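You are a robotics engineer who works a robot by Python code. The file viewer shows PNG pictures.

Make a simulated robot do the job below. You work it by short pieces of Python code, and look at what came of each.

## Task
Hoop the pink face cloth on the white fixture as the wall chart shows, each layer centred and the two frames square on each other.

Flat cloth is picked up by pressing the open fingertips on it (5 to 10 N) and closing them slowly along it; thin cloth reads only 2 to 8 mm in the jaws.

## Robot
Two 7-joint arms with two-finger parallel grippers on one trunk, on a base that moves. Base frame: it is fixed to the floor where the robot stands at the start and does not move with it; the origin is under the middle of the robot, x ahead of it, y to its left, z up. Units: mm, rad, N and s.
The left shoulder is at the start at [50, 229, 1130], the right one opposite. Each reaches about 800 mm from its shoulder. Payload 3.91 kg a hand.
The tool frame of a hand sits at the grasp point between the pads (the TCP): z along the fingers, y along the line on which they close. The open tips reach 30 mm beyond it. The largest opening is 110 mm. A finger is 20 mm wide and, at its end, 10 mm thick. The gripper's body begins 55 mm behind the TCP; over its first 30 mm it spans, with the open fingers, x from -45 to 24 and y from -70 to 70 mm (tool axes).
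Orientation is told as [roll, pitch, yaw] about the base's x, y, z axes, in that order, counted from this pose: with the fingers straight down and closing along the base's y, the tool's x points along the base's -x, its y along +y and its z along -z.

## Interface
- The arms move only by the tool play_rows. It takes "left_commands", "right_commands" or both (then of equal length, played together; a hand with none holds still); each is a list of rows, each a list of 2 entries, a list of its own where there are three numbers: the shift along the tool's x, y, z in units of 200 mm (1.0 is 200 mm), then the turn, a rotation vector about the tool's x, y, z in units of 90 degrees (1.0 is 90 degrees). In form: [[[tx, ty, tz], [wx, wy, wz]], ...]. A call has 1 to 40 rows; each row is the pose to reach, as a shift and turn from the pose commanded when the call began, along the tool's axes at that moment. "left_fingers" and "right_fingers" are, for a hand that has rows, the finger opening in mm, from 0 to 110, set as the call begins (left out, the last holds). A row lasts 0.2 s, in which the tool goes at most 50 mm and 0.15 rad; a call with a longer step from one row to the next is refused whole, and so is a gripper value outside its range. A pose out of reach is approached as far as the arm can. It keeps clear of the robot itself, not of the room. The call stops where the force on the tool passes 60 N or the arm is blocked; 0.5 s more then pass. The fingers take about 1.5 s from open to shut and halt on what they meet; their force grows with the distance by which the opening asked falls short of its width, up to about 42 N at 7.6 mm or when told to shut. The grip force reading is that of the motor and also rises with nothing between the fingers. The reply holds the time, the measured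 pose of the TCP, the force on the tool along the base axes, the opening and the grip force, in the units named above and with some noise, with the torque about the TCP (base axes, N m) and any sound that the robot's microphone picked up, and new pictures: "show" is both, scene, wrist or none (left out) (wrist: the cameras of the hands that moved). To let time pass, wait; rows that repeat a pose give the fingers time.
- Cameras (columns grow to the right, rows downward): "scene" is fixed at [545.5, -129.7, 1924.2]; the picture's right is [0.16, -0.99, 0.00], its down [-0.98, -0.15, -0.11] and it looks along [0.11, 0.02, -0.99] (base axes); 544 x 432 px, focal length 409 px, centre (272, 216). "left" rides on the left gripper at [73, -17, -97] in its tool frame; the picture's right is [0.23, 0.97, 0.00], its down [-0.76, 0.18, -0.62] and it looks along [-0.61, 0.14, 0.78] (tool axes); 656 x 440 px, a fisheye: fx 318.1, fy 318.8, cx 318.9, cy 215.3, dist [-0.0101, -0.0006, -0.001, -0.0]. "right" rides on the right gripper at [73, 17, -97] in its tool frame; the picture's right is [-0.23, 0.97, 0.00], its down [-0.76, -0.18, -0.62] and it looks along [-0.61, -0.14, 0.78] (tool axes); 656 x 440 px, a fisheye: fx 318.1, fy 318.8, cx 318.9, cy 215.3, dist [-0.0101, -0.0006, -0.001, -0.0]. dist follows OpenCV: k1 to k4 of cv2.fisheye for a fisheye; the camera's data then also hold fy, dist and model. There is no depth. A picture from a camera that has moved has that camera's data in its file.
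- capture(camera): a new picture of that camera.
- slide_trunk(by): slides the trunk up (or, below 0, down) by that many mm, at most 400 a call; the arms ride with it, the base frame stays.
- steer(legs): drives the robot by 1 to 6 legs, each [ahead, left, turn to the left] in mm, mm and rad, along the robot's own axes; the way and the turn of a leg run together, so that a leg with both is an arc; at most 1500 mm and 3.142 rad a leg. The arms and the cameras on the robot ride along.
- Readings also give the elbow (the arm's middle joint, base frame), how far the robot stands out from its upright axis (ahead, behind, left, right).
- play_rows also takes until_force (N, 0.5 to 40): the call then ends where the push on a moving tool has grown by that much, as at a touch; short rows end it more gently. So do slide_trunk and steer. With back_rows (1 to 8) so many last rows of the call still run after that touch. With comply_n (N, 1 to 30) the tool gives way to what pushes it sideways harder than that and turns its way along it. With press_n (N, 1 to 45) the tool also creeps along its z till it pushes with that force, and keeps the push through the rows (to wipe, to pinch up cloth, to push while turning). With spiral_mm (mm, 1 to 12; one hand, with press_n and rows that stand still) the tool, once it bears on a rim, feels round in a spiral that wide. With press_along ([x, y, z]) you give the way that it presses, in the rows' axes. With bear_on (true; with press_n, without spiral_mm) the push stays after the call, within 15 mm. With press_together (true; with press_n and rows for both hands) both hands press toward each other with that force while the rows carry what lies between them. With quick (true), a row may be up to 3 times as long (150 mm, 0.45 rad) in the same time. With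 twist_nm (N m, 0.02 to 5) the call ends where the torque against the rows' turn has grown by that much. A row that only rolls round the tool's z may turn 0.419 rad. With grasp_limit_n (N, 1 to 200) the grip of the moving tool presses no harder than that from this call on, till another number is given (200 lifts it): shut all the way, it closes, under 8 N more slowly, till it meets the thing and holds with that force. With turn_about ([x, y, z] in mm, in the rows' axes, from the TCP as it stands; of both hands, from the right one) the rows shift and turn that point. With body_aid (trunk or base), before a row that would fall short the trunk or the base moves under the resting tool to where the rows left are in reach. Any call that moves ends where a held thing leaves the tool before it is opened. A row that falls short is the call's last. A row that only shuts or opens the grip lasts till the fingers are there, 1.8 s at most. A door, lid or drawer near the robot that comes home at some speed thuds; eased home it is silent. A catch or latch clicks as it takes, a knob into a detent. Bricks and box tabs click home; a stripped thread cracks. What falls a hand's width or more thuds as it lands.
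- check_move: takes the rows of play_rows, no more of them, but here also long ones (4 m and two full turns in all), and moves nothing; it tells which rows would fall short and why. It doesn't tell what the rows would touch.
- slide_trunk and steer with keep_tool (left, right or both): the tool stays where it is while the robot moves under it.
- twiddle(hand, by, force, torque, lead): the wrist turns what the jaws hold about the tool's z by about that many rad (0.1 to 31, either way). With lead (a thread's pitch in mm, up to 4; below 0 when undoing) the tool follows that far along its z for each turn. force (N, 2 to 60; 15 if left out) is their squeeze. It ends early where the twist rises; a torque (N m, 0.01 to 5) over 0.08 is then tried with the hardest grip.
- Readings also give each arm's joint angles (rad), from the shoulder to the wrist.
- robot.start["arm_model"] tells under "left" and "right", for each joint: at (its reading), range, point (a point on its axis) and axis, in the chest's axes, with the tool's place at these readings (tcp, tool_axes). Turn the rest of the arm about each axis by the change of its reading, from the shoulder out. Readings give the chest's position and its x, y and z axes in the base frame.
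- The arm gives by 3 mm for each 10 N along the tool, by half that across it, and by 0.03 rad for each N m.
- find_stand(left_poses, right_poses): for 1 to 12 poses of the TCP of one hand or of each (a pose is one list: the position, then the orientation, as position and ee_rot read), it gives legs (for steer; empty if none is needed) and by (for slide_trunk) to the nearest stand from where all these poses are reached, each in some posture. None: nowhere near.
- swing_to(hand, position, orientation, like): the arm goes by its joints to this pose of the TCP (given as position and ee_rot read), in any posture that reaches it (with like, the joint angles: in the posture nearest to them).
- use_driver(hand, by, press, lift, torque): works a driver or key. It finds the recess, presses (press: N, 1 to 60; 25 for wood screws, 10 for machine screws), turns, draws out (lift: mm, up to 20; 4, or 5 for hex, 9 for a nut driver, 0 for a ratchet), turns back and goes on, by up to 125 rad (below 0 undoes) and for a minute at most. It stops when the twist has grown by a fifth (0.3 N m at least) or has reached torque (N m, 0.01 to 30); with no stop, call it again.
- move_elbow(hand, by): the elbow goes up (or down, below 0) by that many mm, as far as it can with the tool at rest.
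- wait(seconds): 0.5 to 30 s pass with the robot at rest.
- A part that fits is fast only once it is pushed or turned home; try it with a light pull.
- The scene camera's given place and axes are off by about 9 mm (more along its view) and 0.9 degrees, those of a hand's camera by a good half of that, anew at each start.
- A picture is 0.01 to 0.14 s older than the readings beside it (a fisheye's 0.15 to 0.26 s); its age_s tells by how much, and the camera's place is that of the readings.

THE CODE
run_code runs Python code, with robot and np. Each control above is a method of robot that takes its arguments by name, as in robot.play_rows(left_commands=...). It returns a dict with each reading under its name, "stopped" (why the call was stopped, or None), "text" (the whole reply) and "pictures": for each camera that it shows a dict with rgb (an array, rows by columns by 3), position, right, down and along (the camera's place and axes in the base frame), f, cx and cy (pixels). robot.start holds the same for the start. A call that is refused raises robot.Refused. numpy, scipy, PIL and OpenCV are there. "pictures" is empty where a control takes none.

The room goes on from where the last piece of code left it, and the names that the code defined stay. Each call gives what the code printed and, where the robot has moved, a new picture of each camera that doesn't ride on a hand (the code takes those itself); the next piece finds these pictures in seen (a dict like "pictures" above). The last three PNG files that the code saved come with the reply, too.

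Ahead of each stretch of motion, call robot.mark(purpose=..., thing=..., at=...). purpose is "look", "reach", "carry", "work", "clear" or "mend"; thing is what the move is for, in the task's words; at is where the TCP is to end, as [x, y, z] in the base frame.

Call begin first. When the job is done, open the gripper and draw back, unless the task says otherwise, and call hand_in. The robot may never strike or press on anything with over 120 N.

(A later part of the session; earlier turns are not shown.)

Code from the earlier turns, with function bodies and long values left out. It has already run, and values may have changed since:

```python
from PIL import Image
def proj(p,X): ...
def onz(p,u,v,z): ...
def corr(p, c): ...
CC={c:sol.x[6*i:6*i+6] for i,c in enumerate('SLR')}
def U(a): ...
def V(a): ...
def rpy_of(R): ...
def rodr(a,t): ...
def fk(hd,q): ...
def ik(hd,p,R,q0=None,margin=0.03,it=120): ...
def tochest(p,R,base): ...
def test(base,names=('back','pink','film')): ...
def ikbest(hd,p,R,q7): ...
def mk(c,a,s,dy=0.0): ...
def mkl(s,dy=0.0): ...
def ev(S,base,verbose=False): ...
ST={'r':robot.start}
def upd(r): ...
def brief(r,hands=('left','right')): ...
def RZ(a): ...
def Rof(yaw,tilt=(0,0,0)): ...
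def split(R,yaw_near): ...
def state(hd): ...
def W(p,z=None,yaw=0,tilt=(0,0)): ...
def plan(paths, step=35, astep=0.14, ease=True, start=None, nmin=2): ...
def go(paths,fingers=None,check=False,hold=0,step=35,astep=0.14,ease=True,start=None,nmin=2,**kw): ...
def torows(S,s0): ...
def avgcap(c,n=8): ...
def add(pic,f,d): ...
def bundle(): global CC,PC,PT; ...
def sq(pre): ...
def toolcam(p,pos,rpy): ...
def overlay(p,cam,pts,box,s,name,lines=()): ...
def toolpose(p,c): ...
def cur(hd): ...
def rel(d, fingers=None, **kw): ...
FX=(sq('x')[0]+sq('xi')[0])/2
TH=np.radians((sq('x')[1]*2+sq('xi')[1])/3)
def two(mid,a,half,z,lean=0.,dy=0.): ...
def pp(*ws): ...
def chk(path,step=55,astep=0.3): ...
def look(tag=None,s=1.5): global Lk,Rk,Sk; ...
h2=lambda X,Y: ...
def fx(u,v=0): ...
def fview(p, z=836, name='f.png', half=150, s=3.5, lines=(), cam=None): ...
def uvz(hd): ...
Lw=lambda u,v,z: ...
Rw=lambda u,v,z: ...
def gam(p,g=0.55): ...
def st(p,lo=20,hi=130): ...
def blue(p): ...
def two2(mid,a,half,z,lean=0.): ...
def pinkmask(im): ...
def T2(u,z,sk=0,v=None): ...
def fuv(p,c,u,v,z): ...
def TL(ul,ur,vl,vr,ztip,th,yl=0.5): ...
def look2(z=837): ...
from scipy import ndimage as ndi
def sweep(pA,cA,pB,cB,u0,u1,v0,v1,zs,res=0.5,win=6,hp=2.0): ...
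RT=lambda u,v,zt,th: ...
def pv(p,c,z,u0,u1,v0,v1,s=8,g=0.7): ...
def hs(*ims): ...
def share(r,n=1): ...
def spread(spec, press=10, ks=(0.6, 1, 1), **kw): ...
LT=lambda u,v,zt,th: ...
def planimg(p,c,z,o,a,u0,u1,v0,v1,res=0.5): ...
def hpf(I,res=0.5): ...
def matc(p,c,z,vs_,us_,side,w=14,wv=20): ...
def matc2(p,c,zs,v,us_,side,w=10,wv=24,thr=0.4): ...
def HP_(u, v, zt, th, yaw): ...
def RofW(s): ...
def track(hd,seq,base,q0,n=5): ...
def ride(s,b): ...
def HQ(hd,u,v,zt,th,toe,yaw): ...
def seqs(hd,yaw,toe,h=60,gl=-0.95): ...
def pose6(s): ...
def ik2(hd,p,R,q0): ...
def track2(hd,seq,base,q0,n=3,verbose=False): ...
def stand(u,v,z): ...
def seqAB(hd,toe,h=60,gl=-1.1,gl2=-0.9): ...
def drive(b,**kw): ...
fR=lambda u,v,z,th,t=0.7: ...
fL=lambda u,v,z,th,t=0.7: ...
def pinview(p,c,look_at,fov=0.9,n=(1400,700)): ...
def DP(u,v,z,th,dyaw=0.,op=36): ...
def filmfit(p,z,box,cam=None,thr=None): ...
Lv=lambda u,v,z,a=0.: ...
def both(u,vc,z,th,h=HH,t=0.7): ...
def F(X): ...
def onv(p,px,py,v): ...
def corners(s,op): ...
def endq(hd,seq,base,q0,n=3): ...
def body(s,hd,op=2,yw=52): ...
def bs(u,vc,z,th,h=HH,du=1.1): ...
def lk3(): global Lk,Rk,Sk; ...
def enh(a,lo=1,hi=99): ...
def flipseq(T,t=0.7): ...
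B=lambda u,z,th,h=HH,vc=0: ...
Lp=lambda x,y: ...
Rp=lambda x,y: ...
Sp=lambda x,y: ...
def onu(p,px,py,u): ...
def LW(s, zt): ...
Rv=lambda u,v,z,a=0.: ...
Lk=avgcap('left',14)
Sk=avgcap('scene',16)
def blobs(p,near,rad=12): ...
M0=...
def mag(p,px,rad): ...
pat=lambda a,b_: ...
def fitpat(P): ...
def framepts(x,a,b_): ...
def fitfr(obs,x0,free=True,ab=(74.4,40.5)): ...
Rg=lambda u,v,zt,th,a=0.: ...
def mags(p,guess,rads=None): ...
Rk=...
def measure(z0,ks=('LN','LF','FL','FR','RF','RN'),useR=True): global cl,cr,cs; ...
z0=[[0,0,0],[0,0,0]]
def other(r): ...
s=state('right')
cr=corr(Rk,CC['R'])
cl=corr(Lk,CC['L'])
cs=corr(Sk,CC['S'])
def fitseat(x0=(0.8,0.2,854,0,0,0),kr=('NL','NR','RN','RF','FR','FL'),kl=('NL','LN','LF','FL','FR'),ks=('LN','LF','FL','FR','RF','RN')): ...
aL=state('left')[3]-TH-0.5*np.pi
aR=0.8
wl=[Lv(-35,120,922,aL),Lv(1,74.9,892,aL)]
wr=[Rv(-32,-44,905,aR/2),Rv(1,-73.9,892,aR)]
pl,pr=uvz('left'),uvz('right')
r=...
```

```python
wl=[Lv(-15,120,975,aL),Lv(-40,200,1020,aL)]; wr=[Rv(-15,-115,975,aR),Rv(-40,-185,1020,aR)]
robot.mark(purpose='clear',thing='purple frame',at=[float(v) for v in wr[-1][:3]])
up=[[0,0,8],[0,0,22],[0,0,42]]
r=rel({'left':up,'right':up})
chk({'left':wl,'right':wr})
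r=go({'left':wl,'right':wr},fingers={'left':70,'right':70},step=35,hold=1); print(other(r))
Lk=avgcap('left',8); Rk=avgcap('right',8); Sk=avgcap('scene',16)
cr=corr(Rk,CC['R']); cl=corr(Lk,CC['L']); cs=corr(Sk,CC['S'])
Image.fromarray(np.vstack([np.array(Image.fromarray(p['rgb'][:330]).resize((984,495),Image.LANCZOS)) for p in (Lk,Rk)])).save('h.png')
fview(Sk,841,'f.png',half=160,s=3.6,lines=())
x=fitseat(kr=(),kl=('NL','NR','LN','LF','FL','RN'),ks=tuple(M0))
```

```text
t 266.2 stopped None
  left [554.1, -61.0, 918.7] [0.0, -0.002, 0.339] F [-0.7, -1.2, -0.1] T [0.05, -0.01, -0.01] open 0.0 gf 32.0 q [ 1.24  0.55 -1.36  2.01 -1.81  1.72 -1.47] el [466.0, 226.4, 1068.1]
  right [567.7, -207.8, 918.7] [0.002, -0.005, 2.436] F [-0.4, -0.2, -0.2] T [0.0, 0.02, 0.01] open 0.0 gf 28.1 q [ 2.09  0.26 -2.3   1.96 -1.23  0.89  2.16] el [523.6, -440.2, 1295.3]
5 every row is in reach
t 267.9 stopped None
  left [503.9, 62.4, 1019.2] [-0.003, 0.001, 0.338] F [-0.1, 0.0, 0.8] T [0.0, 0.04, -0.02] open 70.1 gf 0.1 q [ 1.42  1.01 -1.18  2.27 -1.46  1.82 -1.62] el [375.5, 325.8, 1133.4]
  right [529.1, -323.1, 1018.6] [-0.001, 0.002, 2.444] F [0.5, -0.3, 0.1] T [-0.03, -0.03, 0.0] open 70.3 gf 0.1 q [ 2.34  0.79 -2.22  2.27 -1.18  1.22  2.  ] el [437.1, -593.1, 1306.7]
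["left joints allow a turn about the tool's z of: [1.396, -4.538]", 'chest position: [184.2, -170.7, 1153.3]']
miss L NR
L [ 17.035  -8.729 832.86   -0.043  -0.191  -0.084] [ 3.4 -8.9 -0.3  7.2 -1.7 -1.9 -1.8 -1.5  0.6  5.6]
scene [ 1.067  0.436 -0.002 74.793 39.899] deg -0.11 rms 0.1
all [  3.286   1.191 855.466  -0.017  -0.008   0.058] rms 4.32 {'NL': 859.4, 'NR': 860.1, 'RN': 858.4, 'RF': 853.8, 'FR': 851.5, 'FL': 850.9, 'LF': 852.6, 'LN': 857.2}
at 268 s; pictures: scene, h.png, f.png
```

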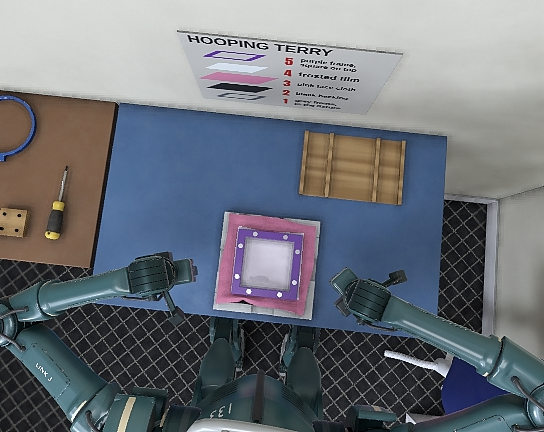

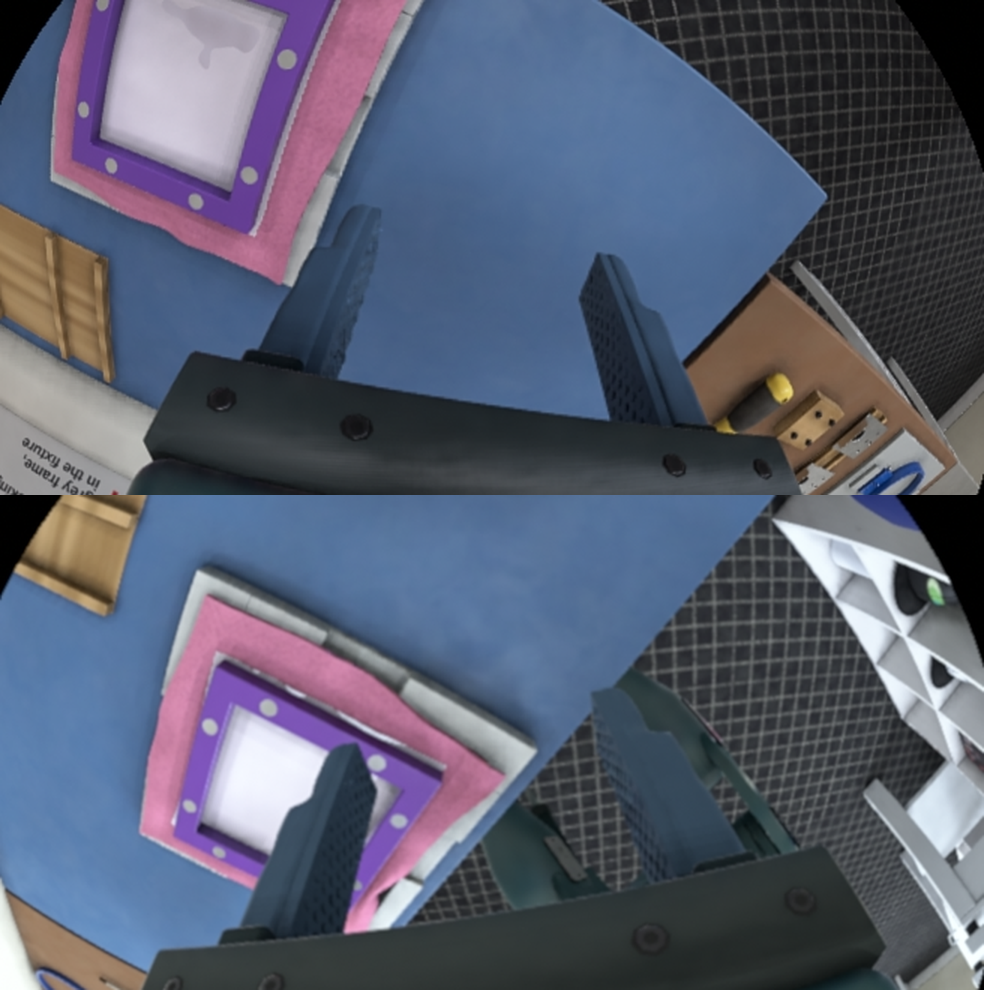

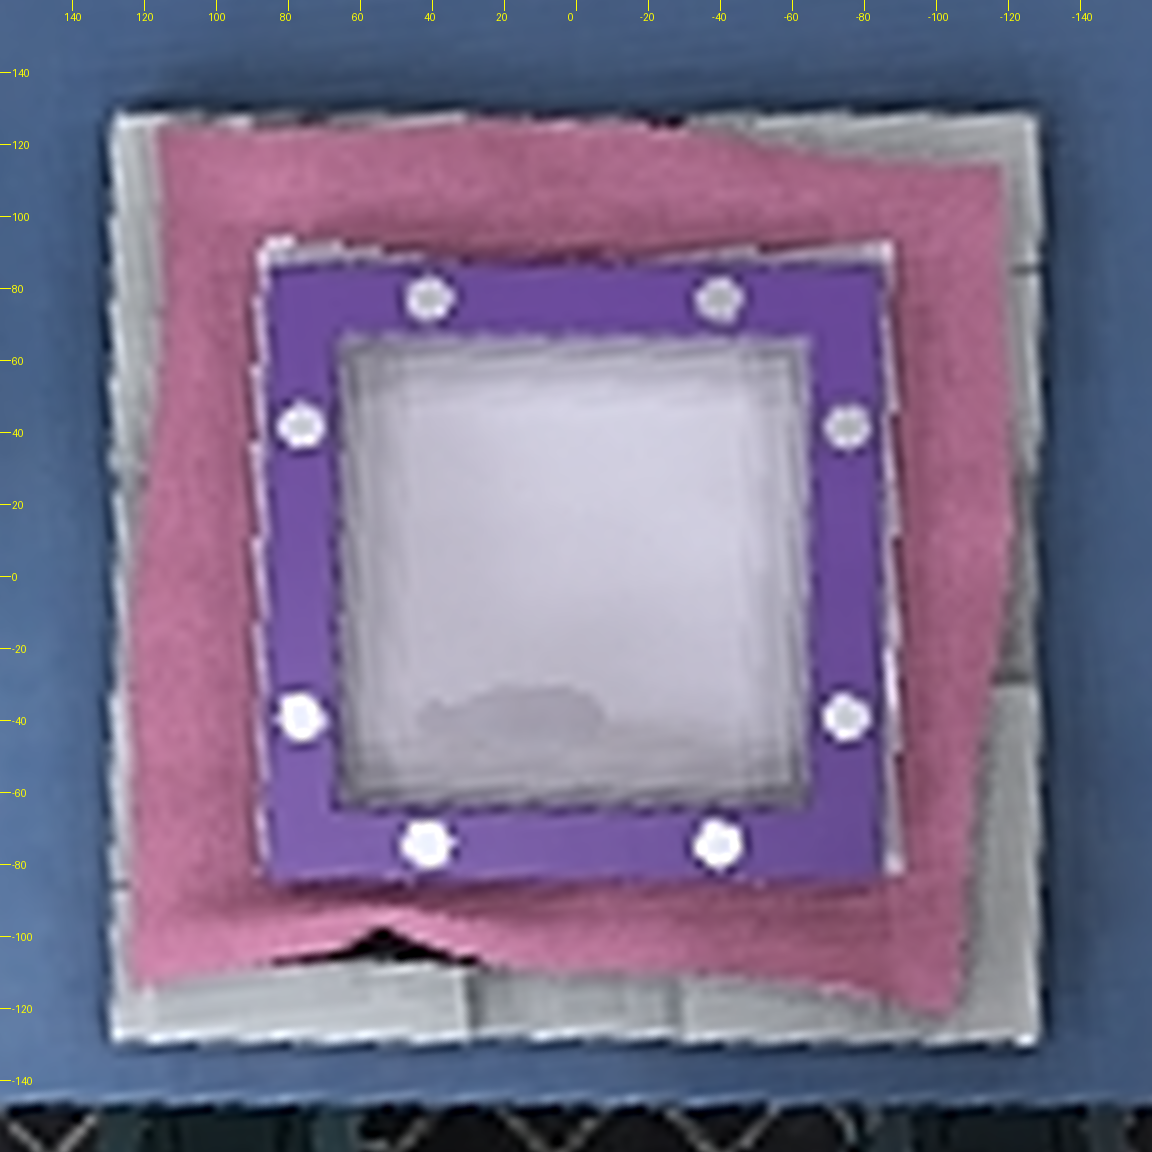

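```python
x=fitseat(kr=('RF','RN','FR','FL','NR','LF'),kl=('LN','LF','FL','FR','RF'),ks=tuple(M0))
S0=robot.start['pictures']['scene']['rgb']
Image.fromarray(np.hstack([S0,Sk['rgb']])).resize((1904,756),Image.LANCZOS).save('z4.png')
im=np.array(fview(Sk,840,None,half=160,s=2)).astype(int)
pk=(im[...,0]-im[...,1]>45)&(im[...,0]>im[...,2]+5); pk=ndi.binary_fill_holes(ndi.binary_closing(pk,iterations=3))
c=ndi.center_of_mass(pk); print('cloth centre u,v',160-(c[0]+.5)/2,160-(c[1]+.5)/2,'side',np.sqrt(pk.sum())/2)
```

```text
R [  2.85   -0.374 856.014   0.002  -0.003   0.004] [ 0.   0.  -0.1  0.2  0.  -0.1 -0.   0.1  0.1 -0.1 -0.   0. ]
L [  2.529   1.917 856.446  -0.002   0.002   0.006] [ 0.  -0.  -0.1  0.   0.1  0.  -0.1 -0.1  0.   0.1]
scene [ 1.067  0.436 -0.002 74.793 39.899] deg -0.11 rms 0.1
all [  1.935   0.621 855.326  -0.001   0.003  -0.002] rms 0.79 {'NL': 855.3, 'NR': 855.1, 'RN': 855.1, 'RF': 855.2, 'FR': 855.3, 'FL': 855.5, 'LF': 855.6, 'LN': 855.5}
cloth centre u,v 6.119042795467578 2.2523216389793106 side 231.68890780527238
at 268 s; pictures: z4.png
```

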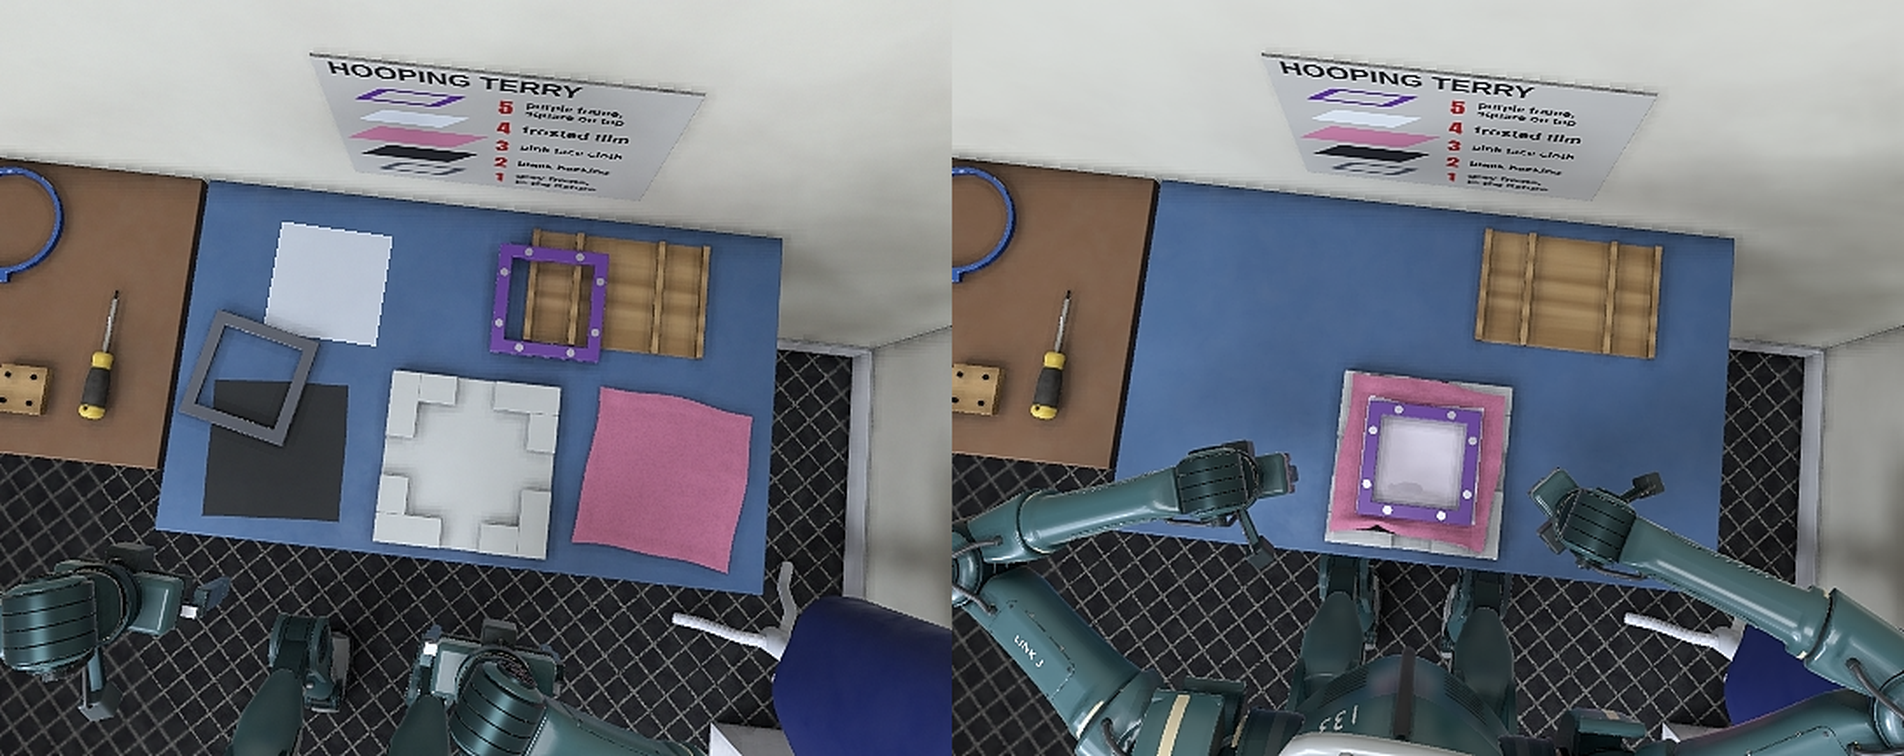

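Request:
hand_in()

```text
Handed in.
```

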